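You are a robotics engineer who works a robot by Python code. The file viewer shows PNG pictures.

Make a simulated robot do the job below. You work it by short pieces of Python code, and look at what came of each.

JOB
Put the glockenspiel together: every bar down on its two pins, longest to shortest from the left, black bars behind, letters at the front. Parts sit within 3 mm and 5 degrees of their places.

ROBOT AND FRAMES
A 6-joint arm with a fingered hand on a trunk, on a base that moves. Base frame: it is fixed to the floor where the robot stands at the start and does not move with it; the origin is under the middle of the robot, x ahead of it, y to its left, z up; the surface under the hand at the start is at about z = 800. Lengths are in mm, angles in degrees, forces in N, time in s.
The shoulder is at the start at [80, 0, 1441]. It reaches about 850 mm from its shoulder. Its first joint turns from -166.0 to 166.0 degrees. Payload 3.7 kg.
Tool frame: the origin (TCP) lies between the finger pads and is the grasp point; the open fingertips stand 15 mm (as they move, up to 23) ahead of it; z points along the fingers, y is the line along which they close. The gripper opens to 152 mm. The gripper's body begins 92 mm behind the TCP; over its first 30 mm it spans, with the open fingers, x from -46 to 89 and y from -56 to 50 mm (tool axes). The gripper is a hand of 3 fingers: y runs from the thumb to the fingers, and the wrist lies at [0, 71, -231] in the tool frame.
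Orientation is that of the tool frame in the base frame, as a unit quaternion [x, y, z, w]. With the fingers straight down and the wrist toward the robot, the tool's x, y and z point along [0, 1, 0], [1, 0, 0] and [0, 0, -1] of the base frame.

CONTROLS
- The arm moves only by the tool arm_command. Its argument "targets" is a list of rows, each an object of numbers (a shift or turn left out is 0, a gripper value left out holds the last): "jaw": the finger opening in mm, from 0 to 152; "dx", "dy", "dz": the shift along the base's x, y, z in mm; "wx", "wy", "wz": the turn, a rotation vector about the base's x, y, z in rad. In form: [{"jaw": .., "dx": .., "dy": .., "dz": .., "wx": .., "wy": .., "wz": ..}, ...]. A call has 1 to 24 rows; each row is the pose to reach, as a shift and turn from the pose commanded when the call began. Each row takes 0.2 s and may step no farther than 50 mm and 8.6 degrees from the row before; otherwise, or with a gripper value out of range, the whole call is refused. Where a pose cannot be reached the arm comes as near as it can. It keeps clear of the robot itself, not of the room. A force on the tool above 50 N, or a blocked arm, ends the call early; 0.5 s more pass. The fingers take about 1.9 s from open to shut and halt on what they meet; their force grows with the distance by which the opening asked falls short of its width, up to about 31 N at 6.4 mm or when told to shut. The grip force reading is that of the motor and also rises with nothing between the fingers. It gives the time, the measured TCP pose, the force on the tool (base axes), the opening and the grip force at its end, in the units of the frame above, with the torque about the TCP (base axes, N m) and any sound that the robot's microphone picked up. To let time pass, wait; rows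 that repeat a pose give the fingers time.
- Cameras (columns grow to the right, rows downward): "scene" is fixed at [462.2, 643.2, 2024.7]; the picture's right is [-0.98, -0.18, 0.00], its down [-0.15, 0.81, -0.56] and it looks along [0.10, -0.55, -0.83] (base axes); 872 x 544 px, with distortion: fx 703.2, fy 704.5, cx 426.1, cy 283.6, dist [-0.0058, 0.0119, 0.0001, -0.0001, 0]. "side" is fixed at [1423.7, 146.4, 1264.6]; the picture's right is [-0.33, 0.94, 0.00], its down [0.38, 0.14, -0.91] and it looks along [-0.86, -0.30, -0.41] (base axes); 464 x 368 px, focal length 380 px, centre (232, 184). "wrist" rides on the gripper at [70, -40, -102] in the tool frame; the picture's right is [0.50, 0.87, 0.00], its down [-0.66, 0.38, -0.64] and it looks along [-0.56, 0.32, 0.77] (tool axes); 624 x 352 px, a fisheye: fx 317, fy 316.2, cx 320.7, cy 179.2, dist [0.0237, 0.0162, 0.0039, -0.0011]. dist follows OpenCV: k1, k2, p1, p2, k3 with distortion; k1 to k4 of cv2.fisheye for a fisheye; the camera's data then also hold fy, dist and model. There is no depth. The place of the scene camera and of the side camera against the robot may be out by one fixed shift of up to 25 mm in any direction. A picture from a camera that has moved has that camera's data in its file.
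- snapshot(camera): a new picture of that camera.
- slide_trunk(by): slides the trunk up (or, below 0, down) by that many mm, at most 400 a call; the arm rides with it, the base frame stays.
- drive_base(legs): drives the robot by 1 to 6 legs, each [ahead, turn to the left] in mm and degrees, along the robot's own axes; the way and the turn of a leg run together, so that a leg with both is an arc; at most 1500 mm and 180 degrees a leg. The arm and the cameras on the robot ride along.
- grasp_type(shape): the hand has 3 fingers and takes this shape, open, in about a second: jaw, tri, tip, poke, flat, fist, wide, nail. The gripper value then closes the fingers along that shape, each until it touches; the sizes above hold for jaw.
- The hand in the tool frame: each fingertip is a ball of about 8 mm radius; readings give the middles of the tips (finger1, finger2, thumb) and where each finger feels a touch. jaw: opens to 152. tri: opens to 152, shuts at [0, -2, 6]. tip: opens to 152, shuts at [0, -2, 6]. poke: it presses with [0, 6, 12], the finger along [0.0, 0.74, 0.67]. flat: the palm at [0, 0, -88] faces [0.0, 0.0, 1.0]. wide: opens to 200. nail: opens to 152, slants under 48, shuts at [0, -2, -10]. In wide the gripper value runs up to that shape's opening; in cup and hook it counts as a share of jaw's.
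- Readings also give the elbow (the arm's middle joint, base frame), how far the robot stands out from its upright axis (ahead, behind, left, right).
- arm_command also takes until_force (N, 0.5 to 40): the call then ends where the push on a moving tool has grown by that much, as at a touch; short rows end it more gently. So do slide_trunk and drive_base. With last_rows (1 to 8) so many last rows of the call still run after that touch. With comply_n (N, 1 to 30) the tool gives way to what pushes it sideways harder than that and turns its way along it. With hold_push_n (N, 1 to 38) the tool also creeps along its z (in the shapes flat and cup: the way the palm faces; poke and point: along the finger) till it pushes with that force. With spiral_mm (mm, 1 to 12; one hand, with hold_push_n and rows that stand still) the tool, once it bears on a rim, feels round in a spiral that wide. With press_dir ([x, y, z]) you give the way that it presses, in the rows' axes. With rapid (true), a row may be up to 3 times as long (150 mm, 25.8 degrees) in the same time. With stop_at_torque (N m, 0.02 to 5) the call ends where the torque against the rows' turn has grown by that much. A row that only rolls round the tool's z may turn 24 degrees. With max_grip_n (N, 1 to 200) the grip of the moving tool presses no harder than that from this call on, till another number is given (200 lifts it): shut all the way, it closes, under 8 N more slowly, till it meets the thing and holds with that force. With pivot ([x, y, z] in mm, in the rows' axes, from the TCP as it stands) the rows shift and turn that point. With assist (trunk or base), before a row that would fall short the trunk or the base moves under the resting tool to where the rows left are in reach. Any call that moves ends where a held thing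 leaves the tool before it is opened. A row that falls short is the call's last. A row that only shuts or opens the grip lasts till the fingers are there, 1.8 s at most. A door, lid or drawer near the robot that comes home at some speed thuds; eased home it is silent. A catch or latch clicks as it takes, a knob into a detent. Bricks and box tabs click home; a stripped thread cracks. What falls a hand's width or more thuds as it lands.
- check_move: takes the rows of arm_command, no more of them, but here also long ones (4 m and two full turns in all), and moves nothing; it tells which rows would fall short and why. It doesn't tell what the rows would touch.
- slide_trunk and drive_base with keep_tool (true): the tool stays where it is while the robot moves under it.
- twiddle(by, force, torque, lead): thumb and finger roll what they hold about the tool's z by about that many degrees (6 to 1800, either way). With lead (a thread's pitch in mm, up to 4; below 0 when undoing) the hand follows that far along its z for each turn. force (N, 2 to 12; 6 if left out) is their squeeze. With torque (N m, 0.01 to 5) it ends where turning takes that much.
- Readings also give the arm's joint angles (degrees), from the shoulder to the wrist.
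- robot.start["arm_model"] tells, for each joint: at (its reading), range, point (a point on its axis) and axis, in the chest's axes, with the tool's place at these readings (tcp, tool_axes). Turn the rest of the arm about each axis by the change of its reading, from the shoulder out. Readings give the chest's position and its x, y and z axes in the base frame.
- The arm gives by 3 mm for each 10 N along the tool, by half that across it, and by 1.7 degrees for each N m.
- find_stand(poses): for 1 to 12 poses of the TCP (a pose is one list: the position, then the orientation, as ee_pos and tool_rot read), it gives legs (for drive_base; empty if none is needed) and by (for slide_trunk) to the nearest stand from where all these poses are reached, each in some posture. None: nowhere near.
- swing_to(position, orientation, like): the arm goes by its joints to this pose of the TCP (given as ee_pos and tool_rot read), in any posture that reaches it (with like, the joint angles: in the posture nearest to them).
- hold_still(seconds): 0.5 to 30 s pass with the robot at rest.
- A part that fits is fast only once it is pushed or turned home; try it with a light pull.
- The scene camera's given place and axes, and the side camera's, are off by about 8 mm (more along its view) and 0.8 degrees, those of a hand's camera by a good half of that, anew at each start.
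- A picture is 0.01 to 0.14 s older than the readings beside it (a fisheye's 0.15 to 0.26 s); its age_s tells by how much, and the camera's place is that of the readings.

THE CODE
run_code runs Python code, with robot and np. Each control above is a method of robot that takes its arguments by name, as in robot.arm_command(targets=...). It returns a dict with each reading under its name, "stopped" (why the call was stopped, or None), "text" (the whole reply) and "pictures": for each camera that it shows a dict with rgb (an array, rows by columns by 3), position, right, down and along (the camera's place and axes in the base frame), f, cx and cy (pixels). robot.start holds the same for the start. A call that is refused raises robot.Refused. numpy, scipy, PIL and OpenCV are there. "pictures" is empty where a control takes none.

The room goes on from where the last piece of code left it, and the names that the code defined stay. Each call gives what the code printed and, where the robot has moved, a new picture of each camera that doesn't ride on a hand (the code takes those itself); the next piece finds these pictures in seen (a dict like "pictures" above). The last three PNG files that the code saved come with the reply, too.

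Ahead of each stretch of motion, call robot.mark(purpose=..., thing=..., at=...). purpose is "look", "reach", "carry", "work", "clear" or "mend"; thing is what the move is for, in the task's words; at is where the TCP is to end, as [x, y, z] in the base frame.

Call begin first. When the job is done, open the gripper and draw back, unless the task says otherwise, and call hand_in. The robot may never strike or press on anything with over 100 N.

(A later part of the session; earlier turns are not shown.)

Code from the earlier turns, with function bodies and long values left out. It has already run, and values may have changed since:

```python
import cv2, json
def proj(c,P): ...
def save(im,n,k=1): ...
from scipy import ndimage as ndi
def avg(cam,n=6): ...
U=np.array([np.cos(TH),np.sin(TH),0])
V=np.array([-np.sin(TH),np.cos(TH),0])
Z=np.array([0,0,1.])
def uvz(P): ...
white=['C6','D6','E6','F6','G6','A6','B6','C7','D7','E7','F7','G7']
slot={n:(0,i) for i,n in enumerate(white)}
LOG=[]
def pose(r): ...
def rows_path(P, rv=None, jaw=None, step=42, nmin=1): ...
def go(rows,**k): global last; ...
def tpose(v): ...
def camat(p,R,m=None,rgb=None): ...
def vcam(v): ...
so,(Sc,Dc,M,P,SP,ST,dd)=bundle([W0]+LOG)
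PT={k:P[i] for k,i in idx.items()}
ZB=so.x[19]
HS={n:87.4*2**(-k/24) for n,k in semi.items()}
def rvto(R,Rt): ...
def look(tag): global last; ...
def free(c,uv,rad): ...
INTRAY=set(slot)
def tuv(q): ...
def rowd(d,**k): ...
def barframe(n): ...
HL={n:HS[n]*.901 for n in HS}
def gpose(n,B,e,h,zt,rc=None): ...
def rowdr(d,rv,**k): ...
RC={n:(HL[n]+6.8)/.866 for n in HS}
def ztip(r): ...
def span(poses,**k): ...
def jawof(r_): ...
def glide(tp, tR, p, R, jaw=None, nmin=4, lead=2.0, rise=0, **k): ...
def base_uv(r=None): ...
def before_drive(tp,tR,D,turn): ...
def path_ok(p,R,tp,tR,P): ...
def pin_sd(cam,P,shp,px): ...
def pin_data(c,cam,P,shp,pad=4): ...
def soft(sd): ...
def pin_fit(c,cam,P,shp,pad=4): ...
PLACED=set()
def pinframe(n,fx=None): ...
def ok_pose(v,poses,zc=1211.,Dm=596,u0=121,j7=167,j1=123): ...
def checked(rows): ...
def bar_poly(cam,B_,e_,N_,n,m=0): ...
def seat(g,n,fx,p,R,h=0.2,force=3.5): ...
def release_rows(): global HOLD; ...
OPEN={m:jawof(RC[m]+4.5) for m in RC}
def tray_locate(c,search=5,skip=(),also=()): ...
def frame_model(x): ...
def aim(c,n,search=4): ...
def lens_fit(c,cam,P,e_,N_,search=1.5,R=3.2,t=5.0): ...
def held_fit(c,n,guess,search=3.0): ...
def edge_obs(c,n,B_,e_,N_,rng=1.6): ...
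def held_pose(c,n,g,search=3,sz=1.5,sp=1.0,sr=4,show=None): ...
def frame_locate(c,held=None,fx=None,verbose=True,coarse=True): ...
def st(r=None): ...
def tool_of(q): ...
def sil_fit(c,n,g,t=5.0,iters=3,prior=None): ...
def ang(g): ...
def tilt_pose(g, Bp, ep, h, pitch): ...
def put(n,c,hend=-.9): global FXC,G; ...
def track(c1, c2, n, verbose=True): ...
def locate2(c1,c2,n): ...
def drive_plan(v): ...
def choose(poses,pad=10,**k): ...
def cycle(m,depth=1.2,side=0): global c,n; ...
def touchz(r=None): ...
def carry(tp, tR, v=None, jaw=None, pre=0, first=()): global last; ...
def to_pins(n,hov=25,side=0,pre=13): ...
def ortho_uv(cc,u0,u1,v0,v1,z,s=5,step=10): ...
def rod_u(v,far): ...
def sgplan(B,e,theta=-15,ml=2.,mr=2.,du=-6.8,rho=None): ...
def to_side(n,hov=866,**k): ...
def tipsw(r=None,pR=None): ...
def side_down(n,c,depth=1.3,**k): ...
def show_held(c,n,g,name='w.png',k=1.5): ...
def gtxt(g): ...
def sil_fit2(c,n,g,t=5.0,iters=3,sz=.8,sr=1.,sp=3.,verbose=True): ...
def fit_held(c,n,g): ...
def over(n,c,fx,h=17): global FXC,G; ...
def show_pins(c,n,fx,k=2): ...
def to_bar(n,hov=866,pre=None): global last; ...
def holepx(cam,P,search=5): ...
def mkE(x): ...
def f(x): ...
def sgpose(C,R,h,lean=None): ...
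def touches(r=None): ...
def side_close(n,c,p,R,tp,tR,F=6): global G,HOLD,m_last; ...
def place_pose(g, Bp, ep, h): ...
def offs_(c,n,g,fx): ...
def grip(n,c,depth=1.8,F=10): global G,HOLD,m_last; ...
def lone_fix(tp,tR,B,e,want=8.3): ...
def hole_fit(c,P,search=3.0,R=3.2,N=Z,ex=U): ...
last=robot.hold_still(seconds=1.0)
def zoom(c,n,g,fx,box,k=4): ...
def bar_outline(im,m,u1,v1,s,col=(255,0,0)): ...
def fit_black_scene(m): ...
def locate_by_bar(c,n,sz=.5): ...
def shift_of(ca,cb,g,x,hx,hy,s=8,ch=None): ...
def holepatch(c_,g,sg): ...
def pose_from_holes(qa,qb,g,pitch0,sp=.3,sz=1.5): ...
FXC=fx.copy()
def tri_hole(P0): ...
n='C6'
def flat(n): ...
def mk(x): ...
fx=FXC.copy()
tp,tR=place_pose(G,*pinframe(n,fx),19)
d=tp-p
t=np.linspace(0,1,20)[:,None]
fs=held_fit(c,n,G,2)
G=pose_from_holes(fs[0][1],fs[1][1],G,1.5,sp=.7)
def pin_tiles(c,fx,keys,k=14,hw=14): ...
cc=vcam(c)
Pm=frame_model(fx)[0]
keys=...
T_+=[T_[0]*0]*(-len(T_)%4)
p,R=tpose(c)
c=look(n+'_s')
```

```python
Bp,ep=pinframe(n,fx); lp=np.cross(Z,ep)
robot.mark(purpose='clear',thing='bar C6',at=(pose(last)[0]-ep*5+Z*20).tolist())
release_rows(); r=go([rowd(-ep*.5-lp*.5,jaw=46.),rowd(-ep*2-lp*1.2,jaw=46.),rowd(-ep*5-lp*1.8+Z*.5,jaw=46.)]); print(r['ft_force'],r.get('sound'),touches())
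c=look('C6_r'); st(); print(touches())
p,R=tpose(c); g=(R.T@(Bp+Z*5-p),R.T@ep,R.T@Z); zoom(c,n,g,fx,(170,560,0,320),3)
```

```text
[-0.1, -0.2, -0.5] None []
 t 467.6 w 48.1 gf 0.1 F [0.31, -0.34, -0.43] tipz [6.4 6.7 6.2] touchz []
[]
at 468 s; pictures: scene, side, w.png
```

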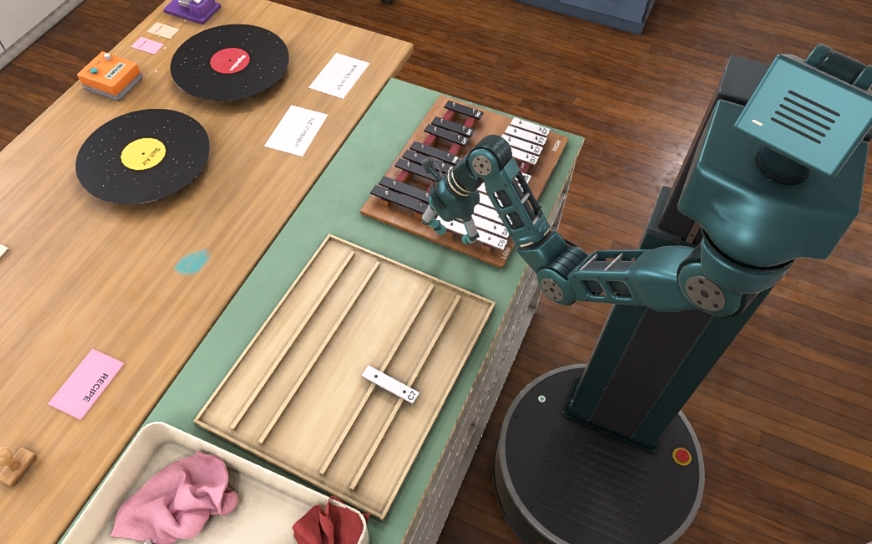

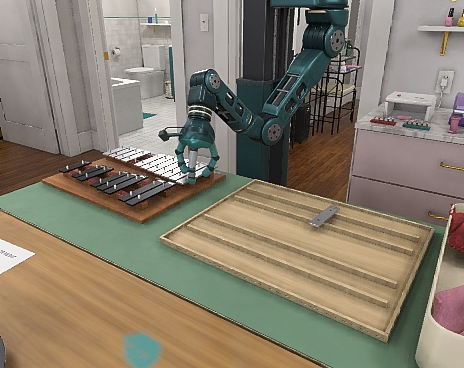

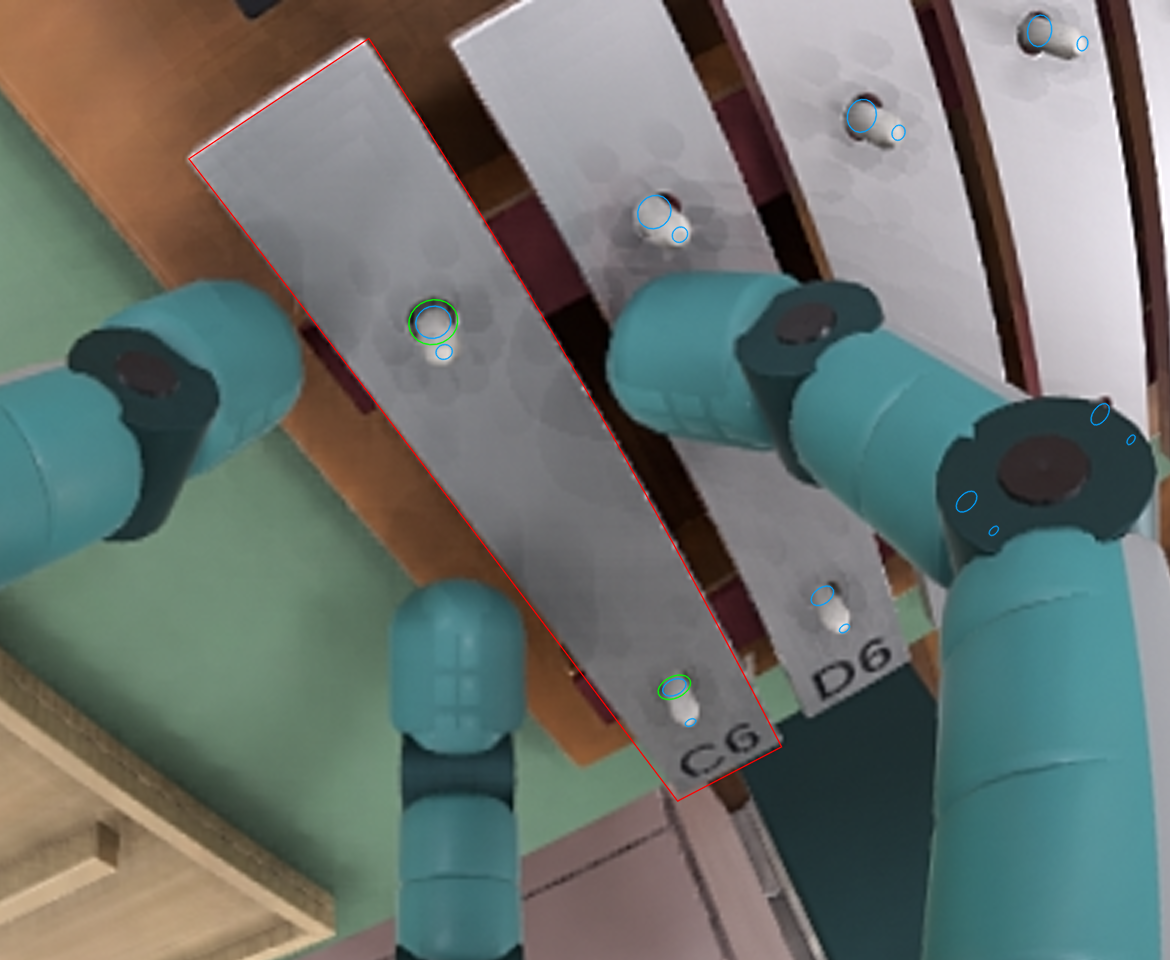

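```python
s_=avg('scene',8); cs=dict(Sc); cs['rgb']=s_['rgb']; n='C7'; ROLL=0.; MOVED=set()
fs=[hole_fit(cs,PT[('h',n,j)]+V*a,5) for j,a in((0,-5),(1,-2))]; print([(uvz(f[0]).round(1),round(f[2],2)) for f in fs],np.linalg.norm(fs[0][0]-fs[1][0]),HS[n])
assert min(f[2] for f in fs)>.5 and abs(np.linalg.norm(fs[0][0]-fs[1][0])-HS[n])<1.5
for j in(0,1): PT[('h',n,j)]=fs[j][0]
OPEN[n]=jawof(RC[n]+6); print(INTRAY,len(PLACED))
c=to_bar(n,pre=20); st(); p,R,fs=aim(c,n,4); save(c['rgb'],'w.png',1.2); print(base_uv(),last['joint angles'])
```

```text
scene 0.6875045733802896
[(array([593.8, 266.4, 820.8]), 0.87), (array([532. , 271.1, 820.8]), 0.87)] 61.96768625426212 61.80113267570426
{'C7'} 19
 drive [91.0, -0.6] None [119.7  57.9  74.6]
 t 472.1 w 141.0 gf 0.1 F [-0.37, -0.37, 0.07] tipz [7.7 6.  5.6] touchz []
 locate [ 1.4  0.9 -0.3  0.3] z [-0.4, -0.1] n 2 | holes [([-0.2, -0.0], 0.96), ([0.3, -0.0], 0.82)]
(np.float64(119.63373821924677), np.float64(57.78830919562132), 74.7) [74.0, 33.7, 0.0, 111.2, -2.1, -109.6, 165.3]
at 472 s; pictures: scene, side, w.png
```

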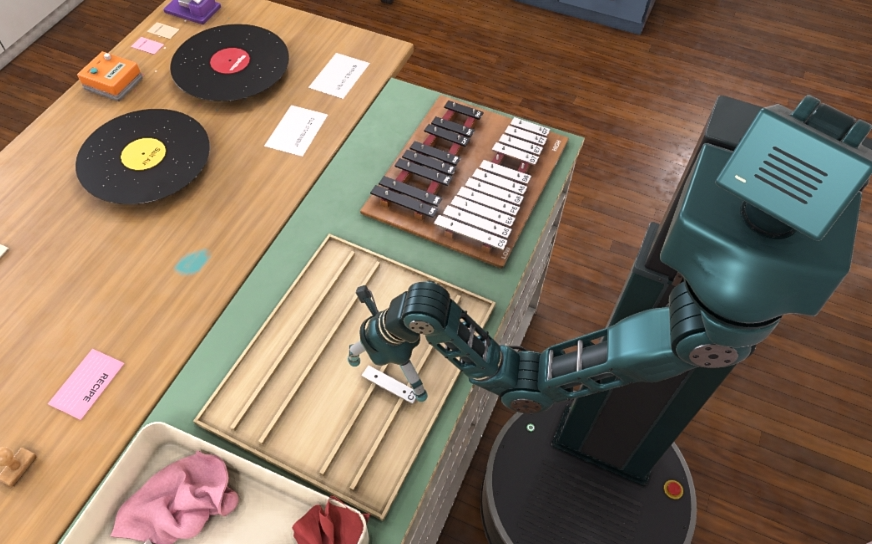

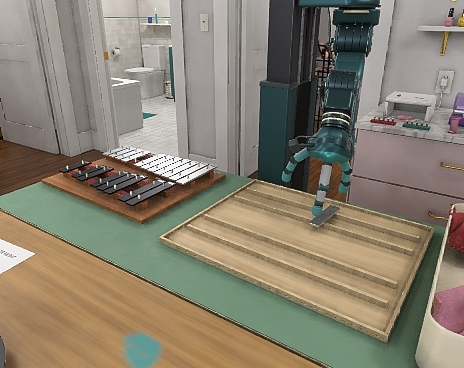

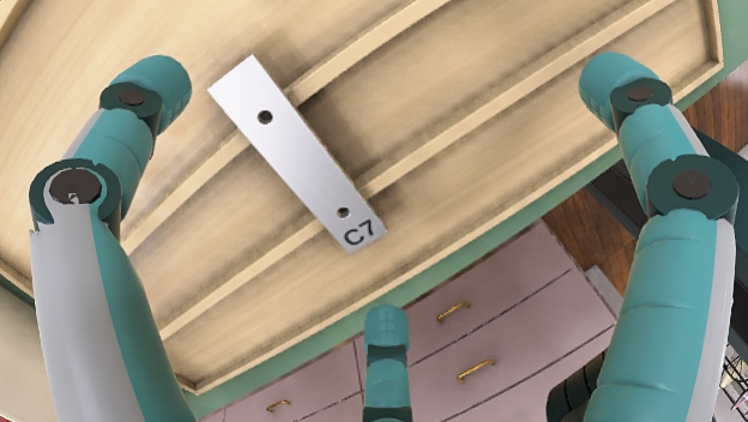

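```python
import re
def cmd_off():
    t=robot.check_move(targets=[dict()])['text']; a=np.array(json.loads(t[t.index('[['):t.index(']]')+2])); return (a-tipsw()).mean(0)
for j in(0,1): PT[('h',n,j)]=fs[j][0]
B,e,nl=barframe(n); tp,tR=gpose(n,B,e,ZB-1.2,ztip(RC[n]))
r=glide(tp+Z*12,tR,p,R,nmin=4,lead=3); c=look(n+'_h2'); p,R,fs=aim(c,n,2.5); assert min(f[2] for f in fs)>.5
for j in(0,1): PT[('h',n,j)]=fs[j][0]
B,e,nl=barframe(n); tp,tR=gpose(n,B,e,ZB-1.2,ztip(RC[n])); co_=cmd_off(); d=tp-p; rv=rvto(R,tR); print('last bit',uvz(d),'commanded-measured',uvz(co_)); dc=d-Z*co_[2]*.7
assert np.abs(d[:2]).max()<4.5 and -17<d[2]<-5
r=go([rowdr(dc*[1,1,.2],rv),rowdr(dc*[1,1,.65],rv),rowdr(dc,rv)],until_force=3); err=pose(r)[0]-pose(c['read'])[0]-d; print('reached',uvz(err),r['stopped'])
if abs(err[2])<1.0 and not r['stopped']:
    r=go([dict(jaw=jawof(RC[n]-15.2))],max_grip_n=10); c2=look('C7_g'); st(); print(touches(),tuv(last['fingertips']).round(1).tolist())
    T=np.array(last['fingertips']); R2=tpose(c2)[1]; N_=R2.T@Z; e_=R2.T@e; G=held_pose(c2,n,((T[1]+T[2])/2+N_*2-e_*1.2,e_,N_),5,2.5); print(gtxt(G),[round(float((G[0]-t)@G[2]),1) for t in T]); show_held(c2,n,G,k=1.2)
```

```text
locate [1.6 1.5 0.2 0.3] z [-0.4, 0.4] n 2 | holes [([-0.0, -0.0], 0.97), ([0.0, 0.0], 0.83)]
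last bit [ -0.46  -0.9  -11.97] commanded-measured [-0.03  0.23  0.01]
reached [-1.67  0.74 -0.53] None
 t 476.8 w 106.3 gf 9.8 F [-0.18, 0.05, -0.27] tipz [6.5 6.  6.2] touchz [None, 6.0, 3.4]
[None, [-54.4, 34.0, 6.0], [57.4, 35.3, 3.4]] [[0.1, -46.8, 6.5], [-59.2, 34.5, 6.0], [62.5, 35.8, 6.2]]
 held d [-0.3 -1.1 -0.4] rpy [ 0.8  0.  -0. ] sc [0.96, 0.83] 38 res [-0.2  0.1 -0.1  0.1] 0.13
B [ 0.1 33.8  4.7] yaw 0.5 pitch -0.1 roll 11.6 [-14.5, 1.6, 1.6]
at 477 s; pictures: scene, side, w.png
```

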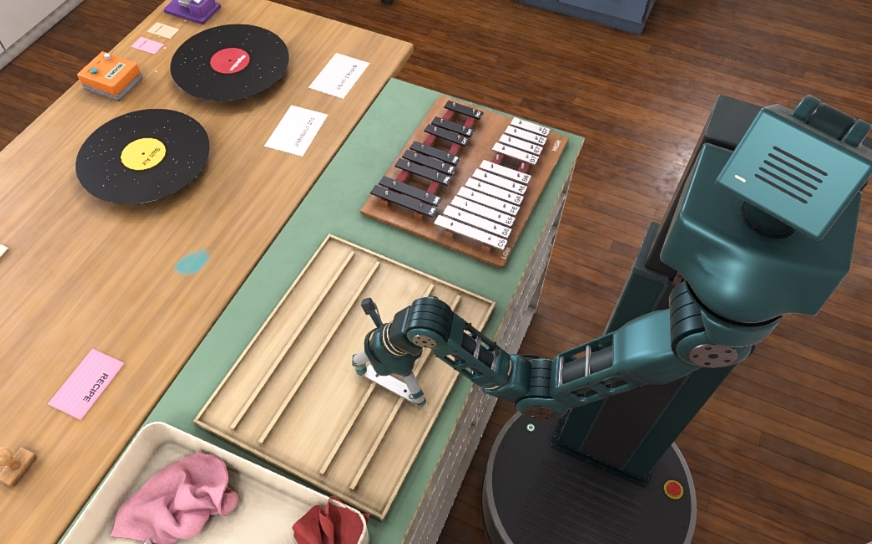

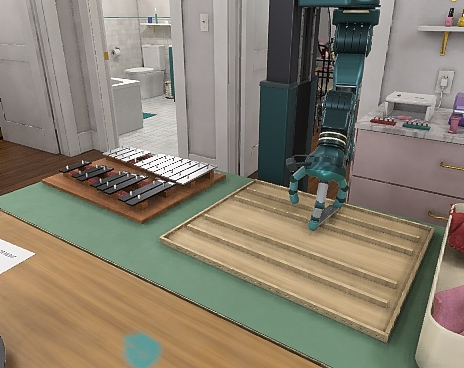

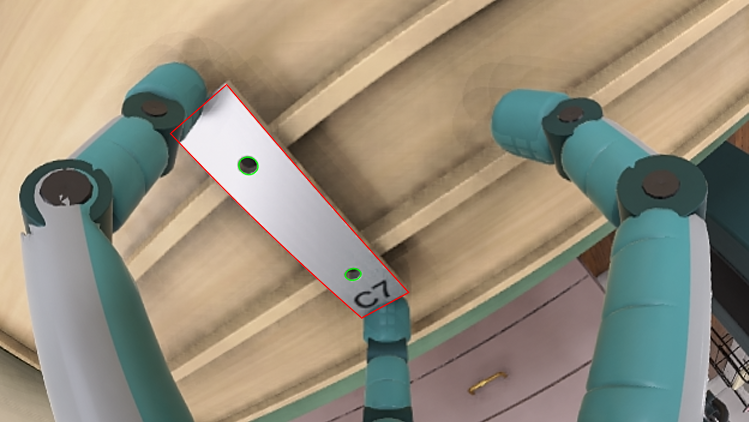

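```python
HOLD=n; m_last=n; INTRAY.discard(n)
c=to_pins(n,hov=29,side=12); st(); G=held_pose(c,n,G,4,2); print(gtxt(G))
try: fx=frame_locate(c,(n,G)); print(c['pres'],offs_(c,n,G,fx))
except Exception as ex: print(ex); fx=FXC.copy()
zoom(c,n,G,fx,(60,620,0,300),2)
```

```text
touch z [6.  3.4] [6.3 4. ]
 drive [-277.8, 1.6] None [ 123.3 -222.6   77.3]
 t 482.6 w 104.8 gf 10.3 F [-0.02, -0.05, -0.2] tipz [6.5 6.  6.2] touchz [None, 6.3, 4.0]
 held d [ 1.  -0.7  1.5] rpy [ 1.5 -1.2 -0.7] sc [0.87, 0.78] 36 res [-0.1  0.2 -1.5  0.8] 0.27
B [ 1.1 32.8  3.4] yaw -0.4 pitch 1.0 roll 13.1
 frame [ 563.76 -112.43   -0.39  834.8 ] pins [1 1 0 0] med res 0.04
{(0, 7): [-0.0, 0.0], (1, 7): [0.0, -0.0]} (array([ 4.21, 14.94, 30.1 ]), np.float64(-0.26))
at 483 s; pictures: scene, side, w.png
```

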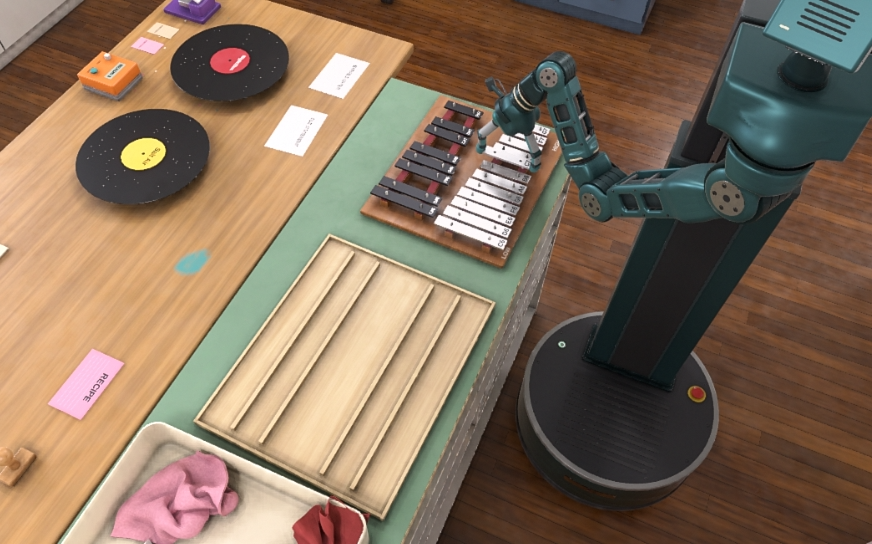

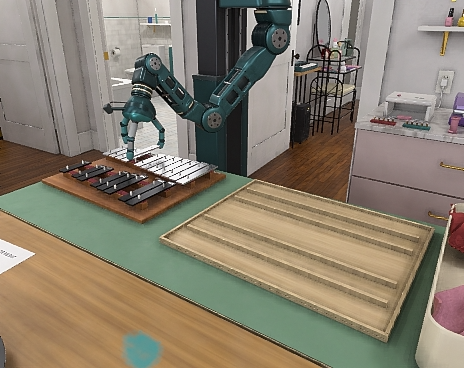

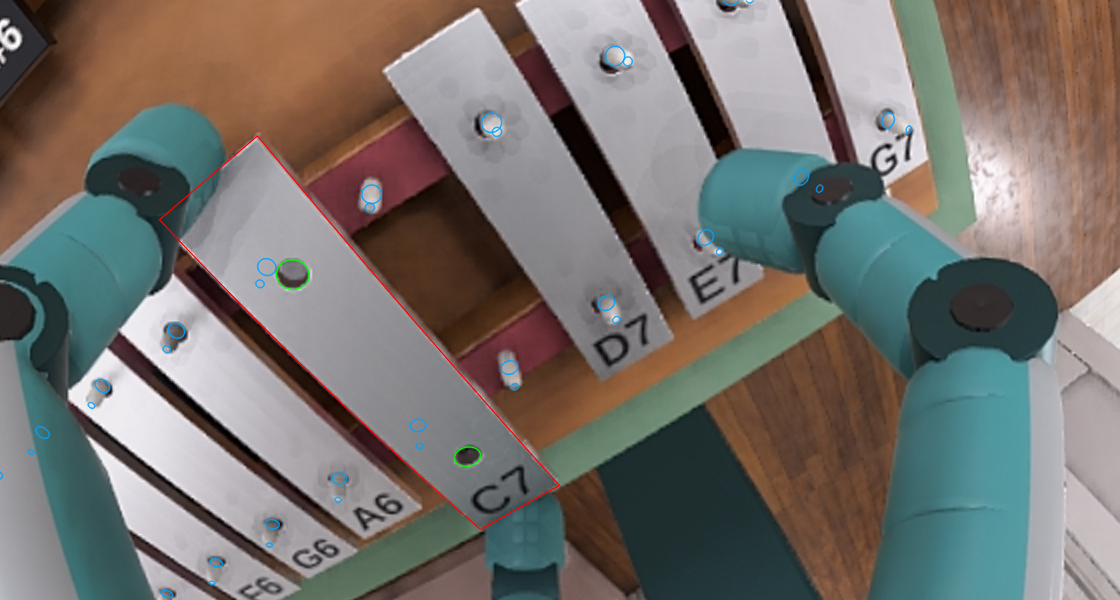

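```python
h_=HS[n]*.9965/2; cam=camat(np.zeros(3),np.eye(3)); Gt=held_pose(c2,n,G,3,2.5,.3,1); Gt=(Gt[0],e_,N_)
fs=held_fit(c,n,Gt,3); G=pose_from_holes(fs[0][1],fs[1][1],Gt,-.1,sp=.4,sz=1.2); print(gtxt(Gt),'|',gtxt(G)); c1=c; FXC=fx.copy()
p,R=tpose(c); tp,tR=place_pose(G,*pinframe(n,fx),18); d=tp-p; t=np.linspace(0,1,20)[:,None]
r=go(checked(rows_path(d*[1,1,0]*(1-(1-t)**3)+d*[0,0,1]*t**2,rvto(R,tR),nmin=3)))
c=look(n+'_f2'); st(); fs=held_fit(c,n,G,2); G=pose_from_holes(fs[0][1],fs[1][1],G,-.1,sp=.4,sz=1.2); fb=track(c1,c,n); print(gtxt(G),fb.round(2),offs_(c,n,G,fb)); fx=fb
cc=vcam(c); Pm=frame_model(fx)[0]; keys=[k_ for k_ in Pm if k_[0]<2 and k_[1] in(8,9,5) and free(c,proj(cc,Pm[k_]+Z*12),3) and free(c,proj(cc,Pm[k_]+Z*5),3)]
T_=pin_tiles(c,fx,keys[:8],k=10); T_+=[T_[0]*0]*(-len(T_)%4); save(np.vstack([np.hstack(T_[i:i+4]) for i in range(0,len(T_),4)]),'a.png'); zoom(c,n,G,fx,(60,620,0,300),2)
```

```text
held d [-0.6  0.3 -0.7] rpy [-2.   0.2  0.3] sc [0.95, 0.83] 38 res [-0.1  0.4 -0.4 -0.3] 0.21
B [ 0.5 33.3  4. ] yaw 0.6 pitch -0.1 roll 10.8 | B [ 0.6 33.4  4.5] yaw 0.7 pitch -0.0 roll 10.8
 t 484.0 w 104.8 gf 10.0 F [0.26, 0.25, -0.14] tipz [6.5 6.  6.2] touchz [None, 5.4, 3.9]
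 tracked 7 med res 0.26
B [ 0.5 33.3  4.4] yaw 0.5 pitch -0.1 roll 10.8 [ 564.06 -112.4    -0.38  834.4   165.3 ] (array([-0.29,  0.26, 17.91]), np.float64(-0.1))
at 484 s; pictures: scene, side, a.png, w.png
```

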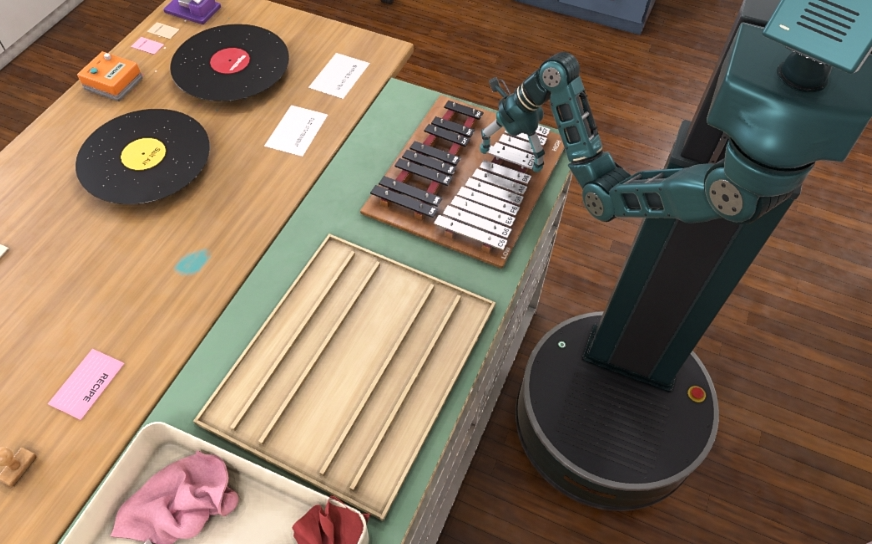

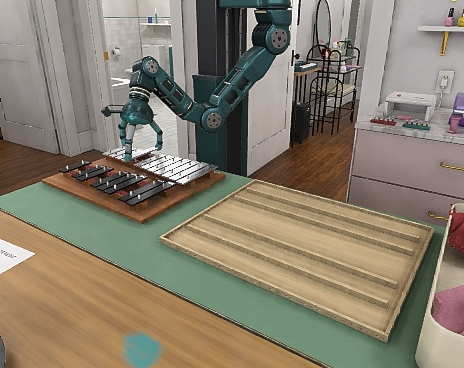

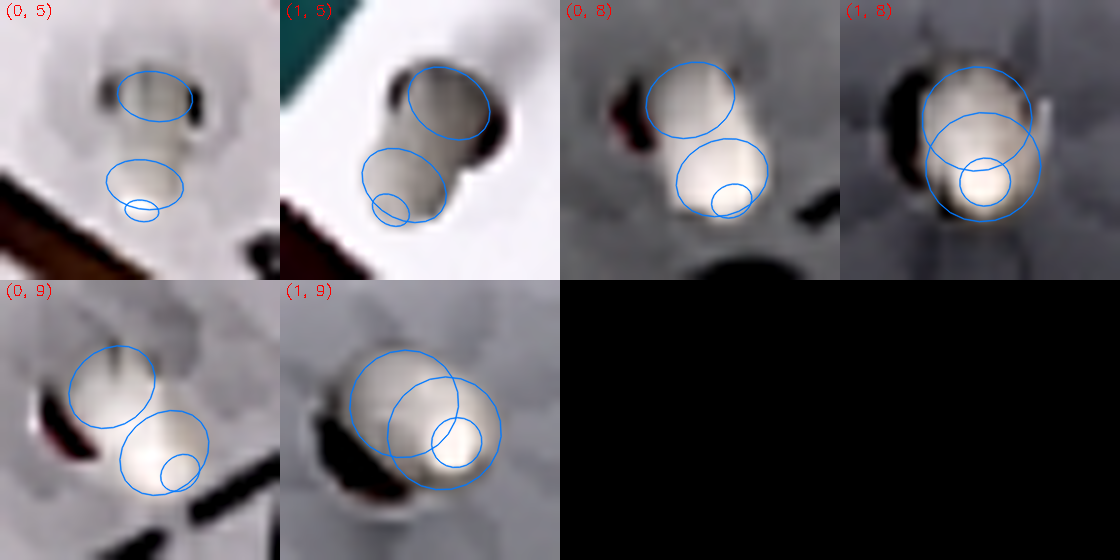

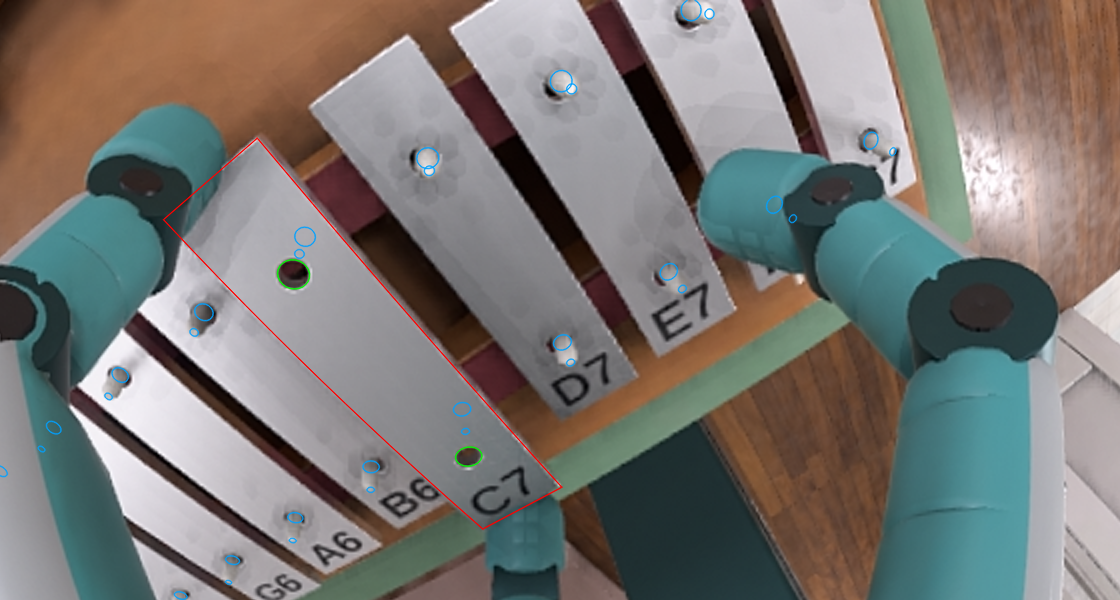

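```python
p,R=tpose(c); r=seat(G,n,fx,p,R,h=-.3,force=3.5)
c=look(n+'_s'); st(); print(touches(),offs_(c,n,G,fx)); save(c['rgb'],'w.png',1.5)
```

```text
t 486.2 w 104.6 gf 9.9 F [0.03, 0.25, -0.46] tipz [6.5 6.  6.2] touchz [None, 6.0, 4.5]
[None, [-55.1, 34.4, 6.0], [57.1, 35.4, 4.5]] (array([ 1.29, -1.16,  0.74]), np.float64(-0.11))
at 486 s; pictures: scene, side, w.png
```

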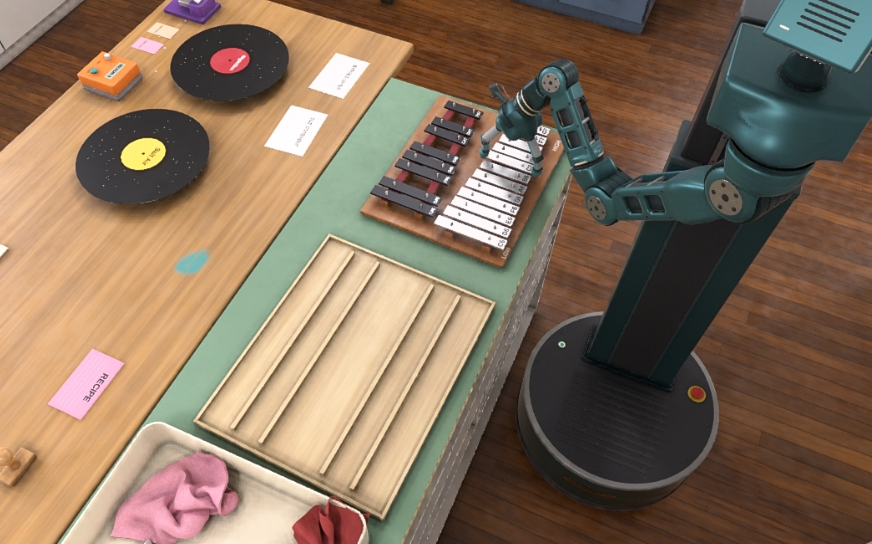

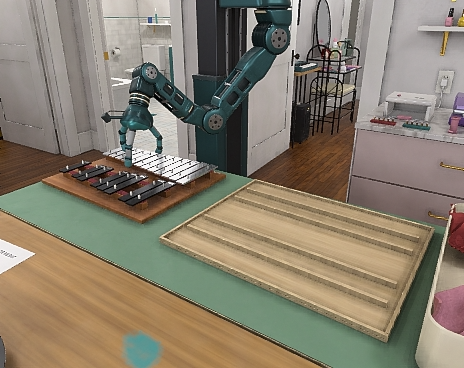

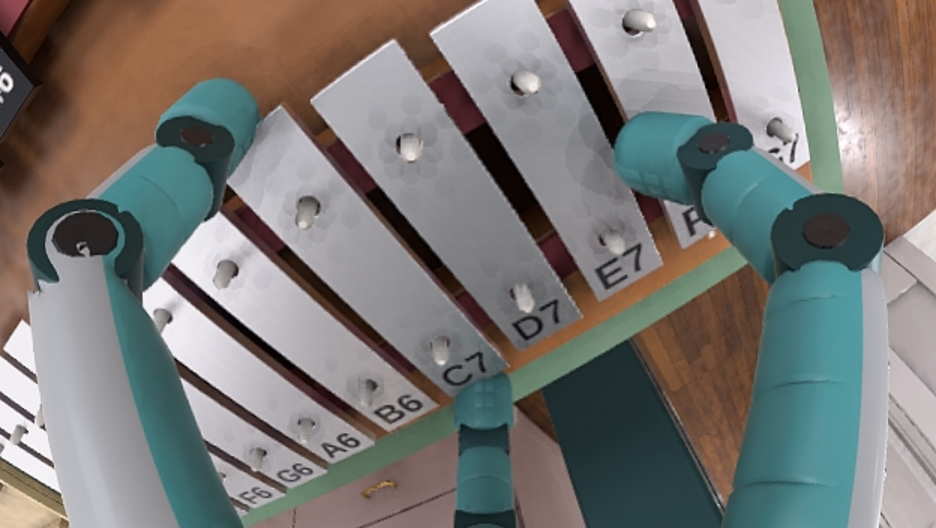

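```python
robot.mark(purpose='clear',thing='bar C7',at=(pose(last)[0]+Z*180).tolist())
r=go(release_rows()); print(r['gripper_width'],touches(),r['ft_force']); assert len(touchz())==0
last=robot.slide_trunk(by=180); print(last['stopped'],last['ee_pos'],last.get('sound'))
c=look('end'); st(); save(c['rgb'],'w.png',2)
s_=avg('scene',12); cs=dict(Sc); cs['rgb']=s_['rgb']; d_=avg('side',12); cd=dict(Dc); cd['rgb']=d_['rgb']
fxm=np.array([564.2,-112.1,-.42,834.8,FXC[4]]); out=[]
for cam_ in(cs,cd):
    im=ortho_uv(cam_,465,830,-505,-75,fxm[3]+5,3,20)
    for m in slot:
        B_,e_=pinframe(m,fxm); l_=np.cross(Z,e_); q=np.array([uvz(B_+e_*a*HL[m]+l_*b*12.5) for a,b in((1,1),(1,-1),(-1,-1),(-1,1))]); cv2.polylines(im,[(np.c_[-75-q[:,1],830-q[:,0]]*3*16).astype(np.int32)],True,(255,0,0),1,cv2.LINE_AA,4)
    out.append(im)
save(out[0],'a.png'); save(out[1],'b.png')
```

```text
140.4 [] [0.1, -0.8, 0.7]
None [445.5, -504.4, 1030.3] None
 t 491.2 w 140.3 gf 0.0 F [0.39, -0.13, -0.02] tipz [6.5 5.8 6. ] touchz []
scene 0.7129038043960474
side 0.7156193749533983
at 491 s; pictures: scene, side, w.png, a.png, b.png
```

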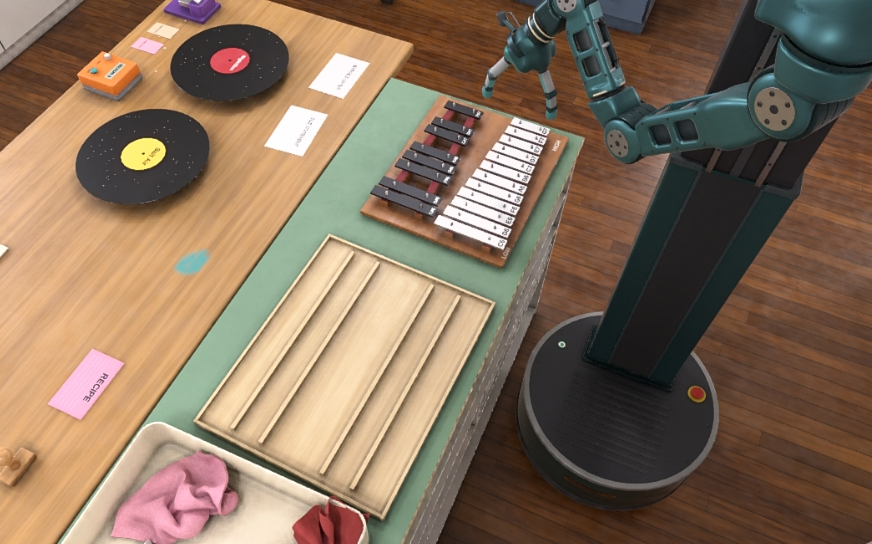

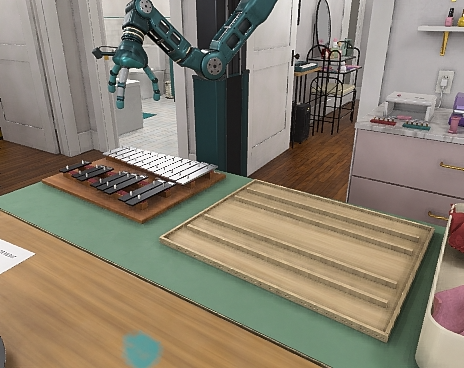

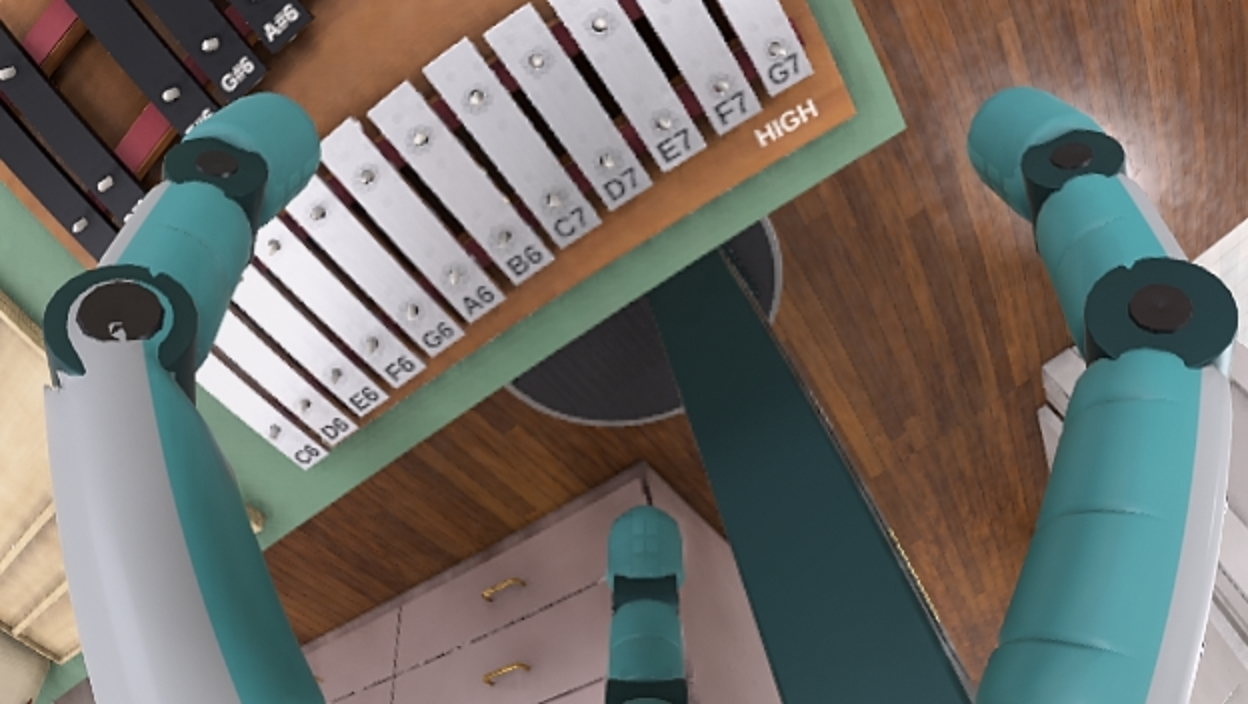

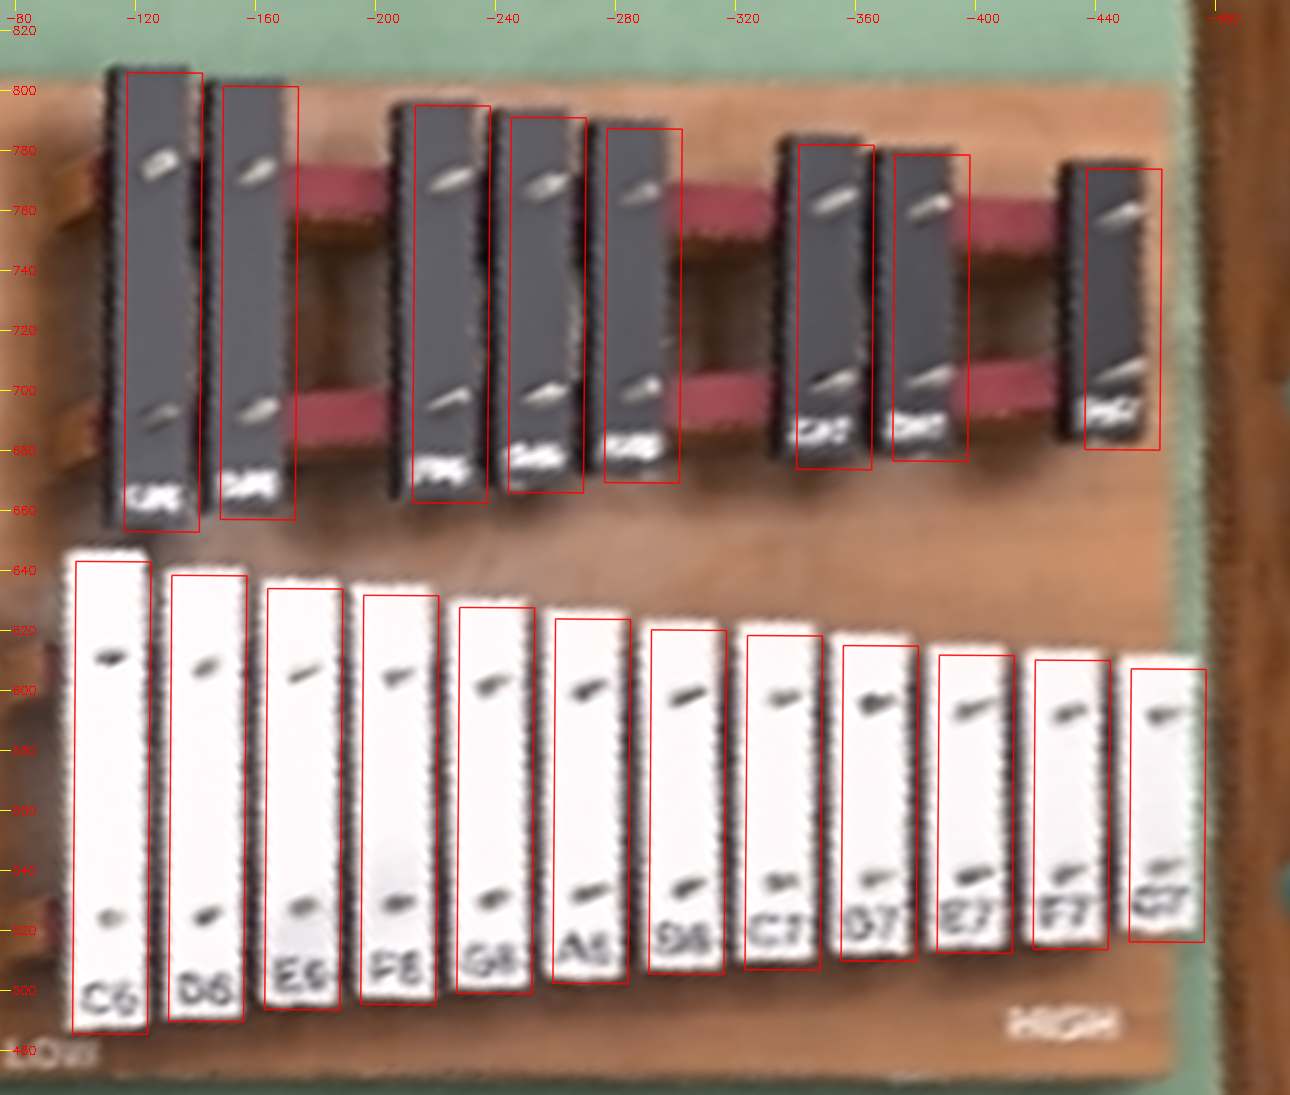

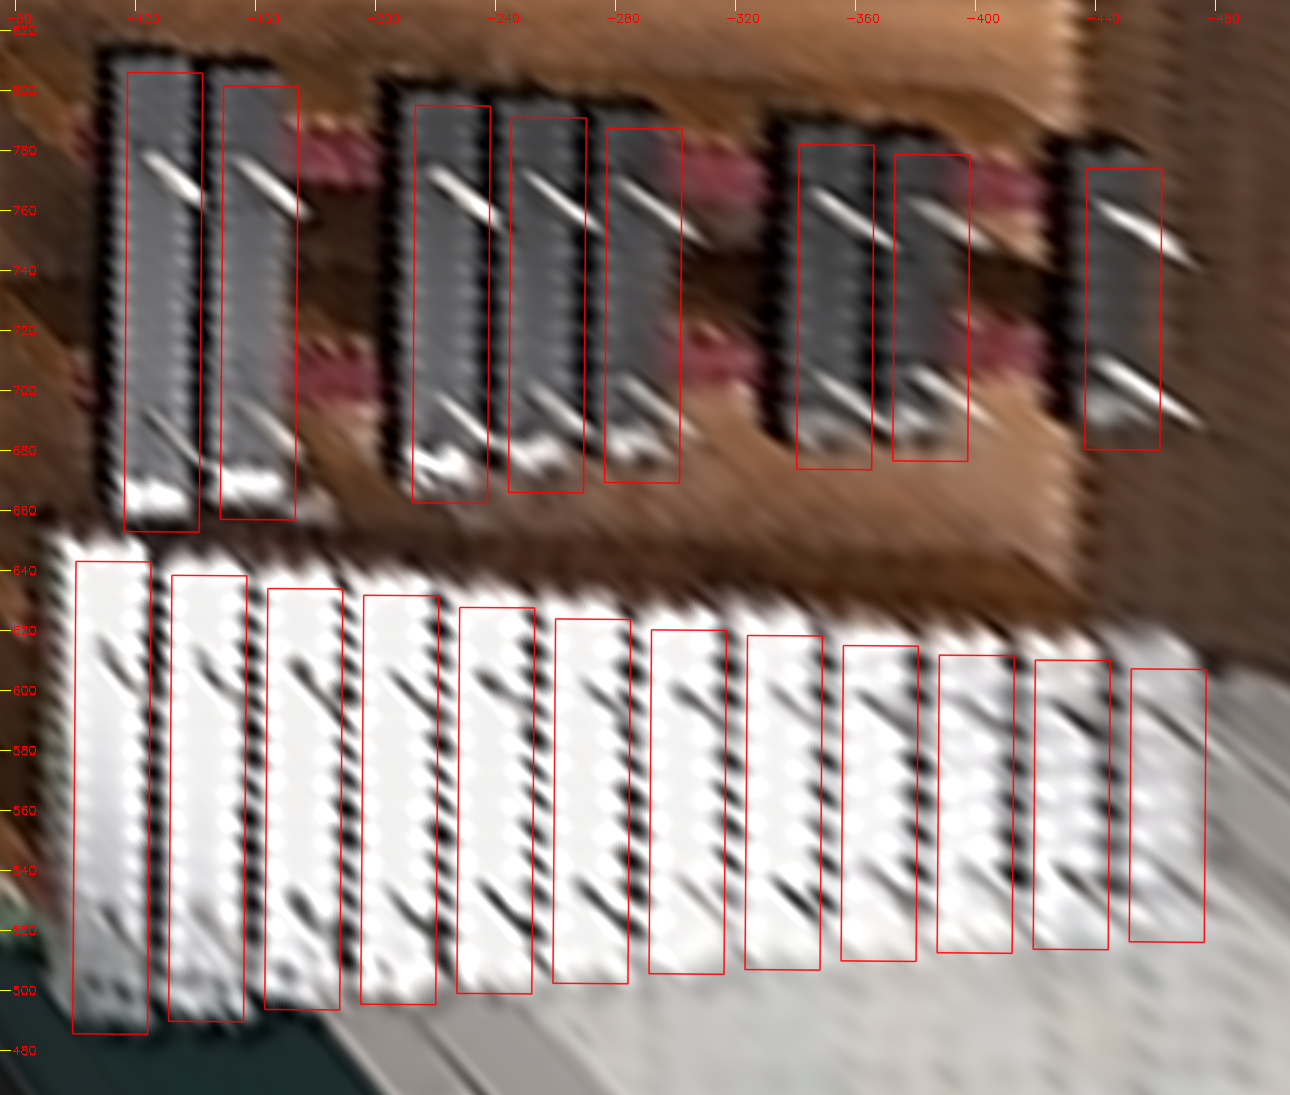

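```python
def bar_check(c_,fx_,names):
    cc=vcam(c_); out={}
    for m in names:
        B_,e_=pinframe(m,fx_); B_=B_+Z*5; l_=np.cross(Z,e_); im=cv2.GaussianBlur(c_['rgb'].astype(np.float32).max(-1),(0,0),.5); s=np.arange(-5,5.01,.1); pr=[]
        for b in np.linspace(-8,8,7):
            q=proj(cc,B_-e_*(HL[m]+s[:,None])+l_*b)
            if free(c_,q[0],3) and free(c_,q[-1],3): pr.append(ndi.map_coordinates(im if '#' in m else cv2.GaussianBlur(c_['rgb'][...,2].astype(np.float32),(0,0),.5),q[:,::-1].T,order=1))
        if len(pr)>3: g_=np.abs(ndi.gaussian_filter1d(np.mean(pr,0),3,order=1)); g_[:25]=0; out[m]=round(float(s[g_.argmax()]),1)
    return out
print('front ends vs model (a raised end would read about 0.5 mm per mm):',bar_check(c,fx,white))
print('black:',bar_check([a for a in LOG if a['tag']=='F#6_s'][-1],FXC,['G#6','A#6','C#7','D#7','F#7']))
im=ortho_uv(vcam(c),470,720,-500,-85,fx[3]+5,3,20)
for m in slot:
    B_,e_=pinframe(m,fx); l_=np.cross(Z,e_); q=np.array([uvz(B_+e_*a*HL[m]+l_*b*12.5) for a,b in((1,1),(1,-1),(-1,-1),(-1,1))]); cv2.polylines(im,[(np.c_[-85-q[:,1],720-q[:,0]]*3*16).astype(np.int32)],True,(255,0,0),1,cv2.LINE_AA,4)
save(im,'a.png')
s0=robot.start['pictures']['scene']['rgb']; dif=np.abs(cv2.GaussianBlur(s0.astype(np.float32),(0,0),1)-cv2.GaussianBlur(cs['rgb'].astype(np.float32),(0,0),1)).max(-1)
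save(np.hstack([s0,np.clip(dif*3,0,255).astype(np.uint8)[...,None].repeat(3,-1)]),'b.png')
save(np.hstack([[a for a in LOG if a['tag']==t][-1]['rgb'] for t in('A#6_s','F#6_s')]),'c.png',1.3)
```

```text
front ends vs model (a raised end would read about 0.5 mm per mm): {'C6': -1.1, 'D6': 0.3, 'E6': -0.1, 'F6': -0.2, 'G6': 0.6, 'A6': 0.3, 'B6': 0.5, 'C7': -0.7, 'D7': -0.1, 'E7': 0.7, 'F7': 0.6, 'G7': -0.4}
black: {'G#6': -1.6, 'A#6': -1.8, 'D#7': -0.6, 'F#7': -1.2}
at 491 s; pictures: a.png, b.png, c.png
```

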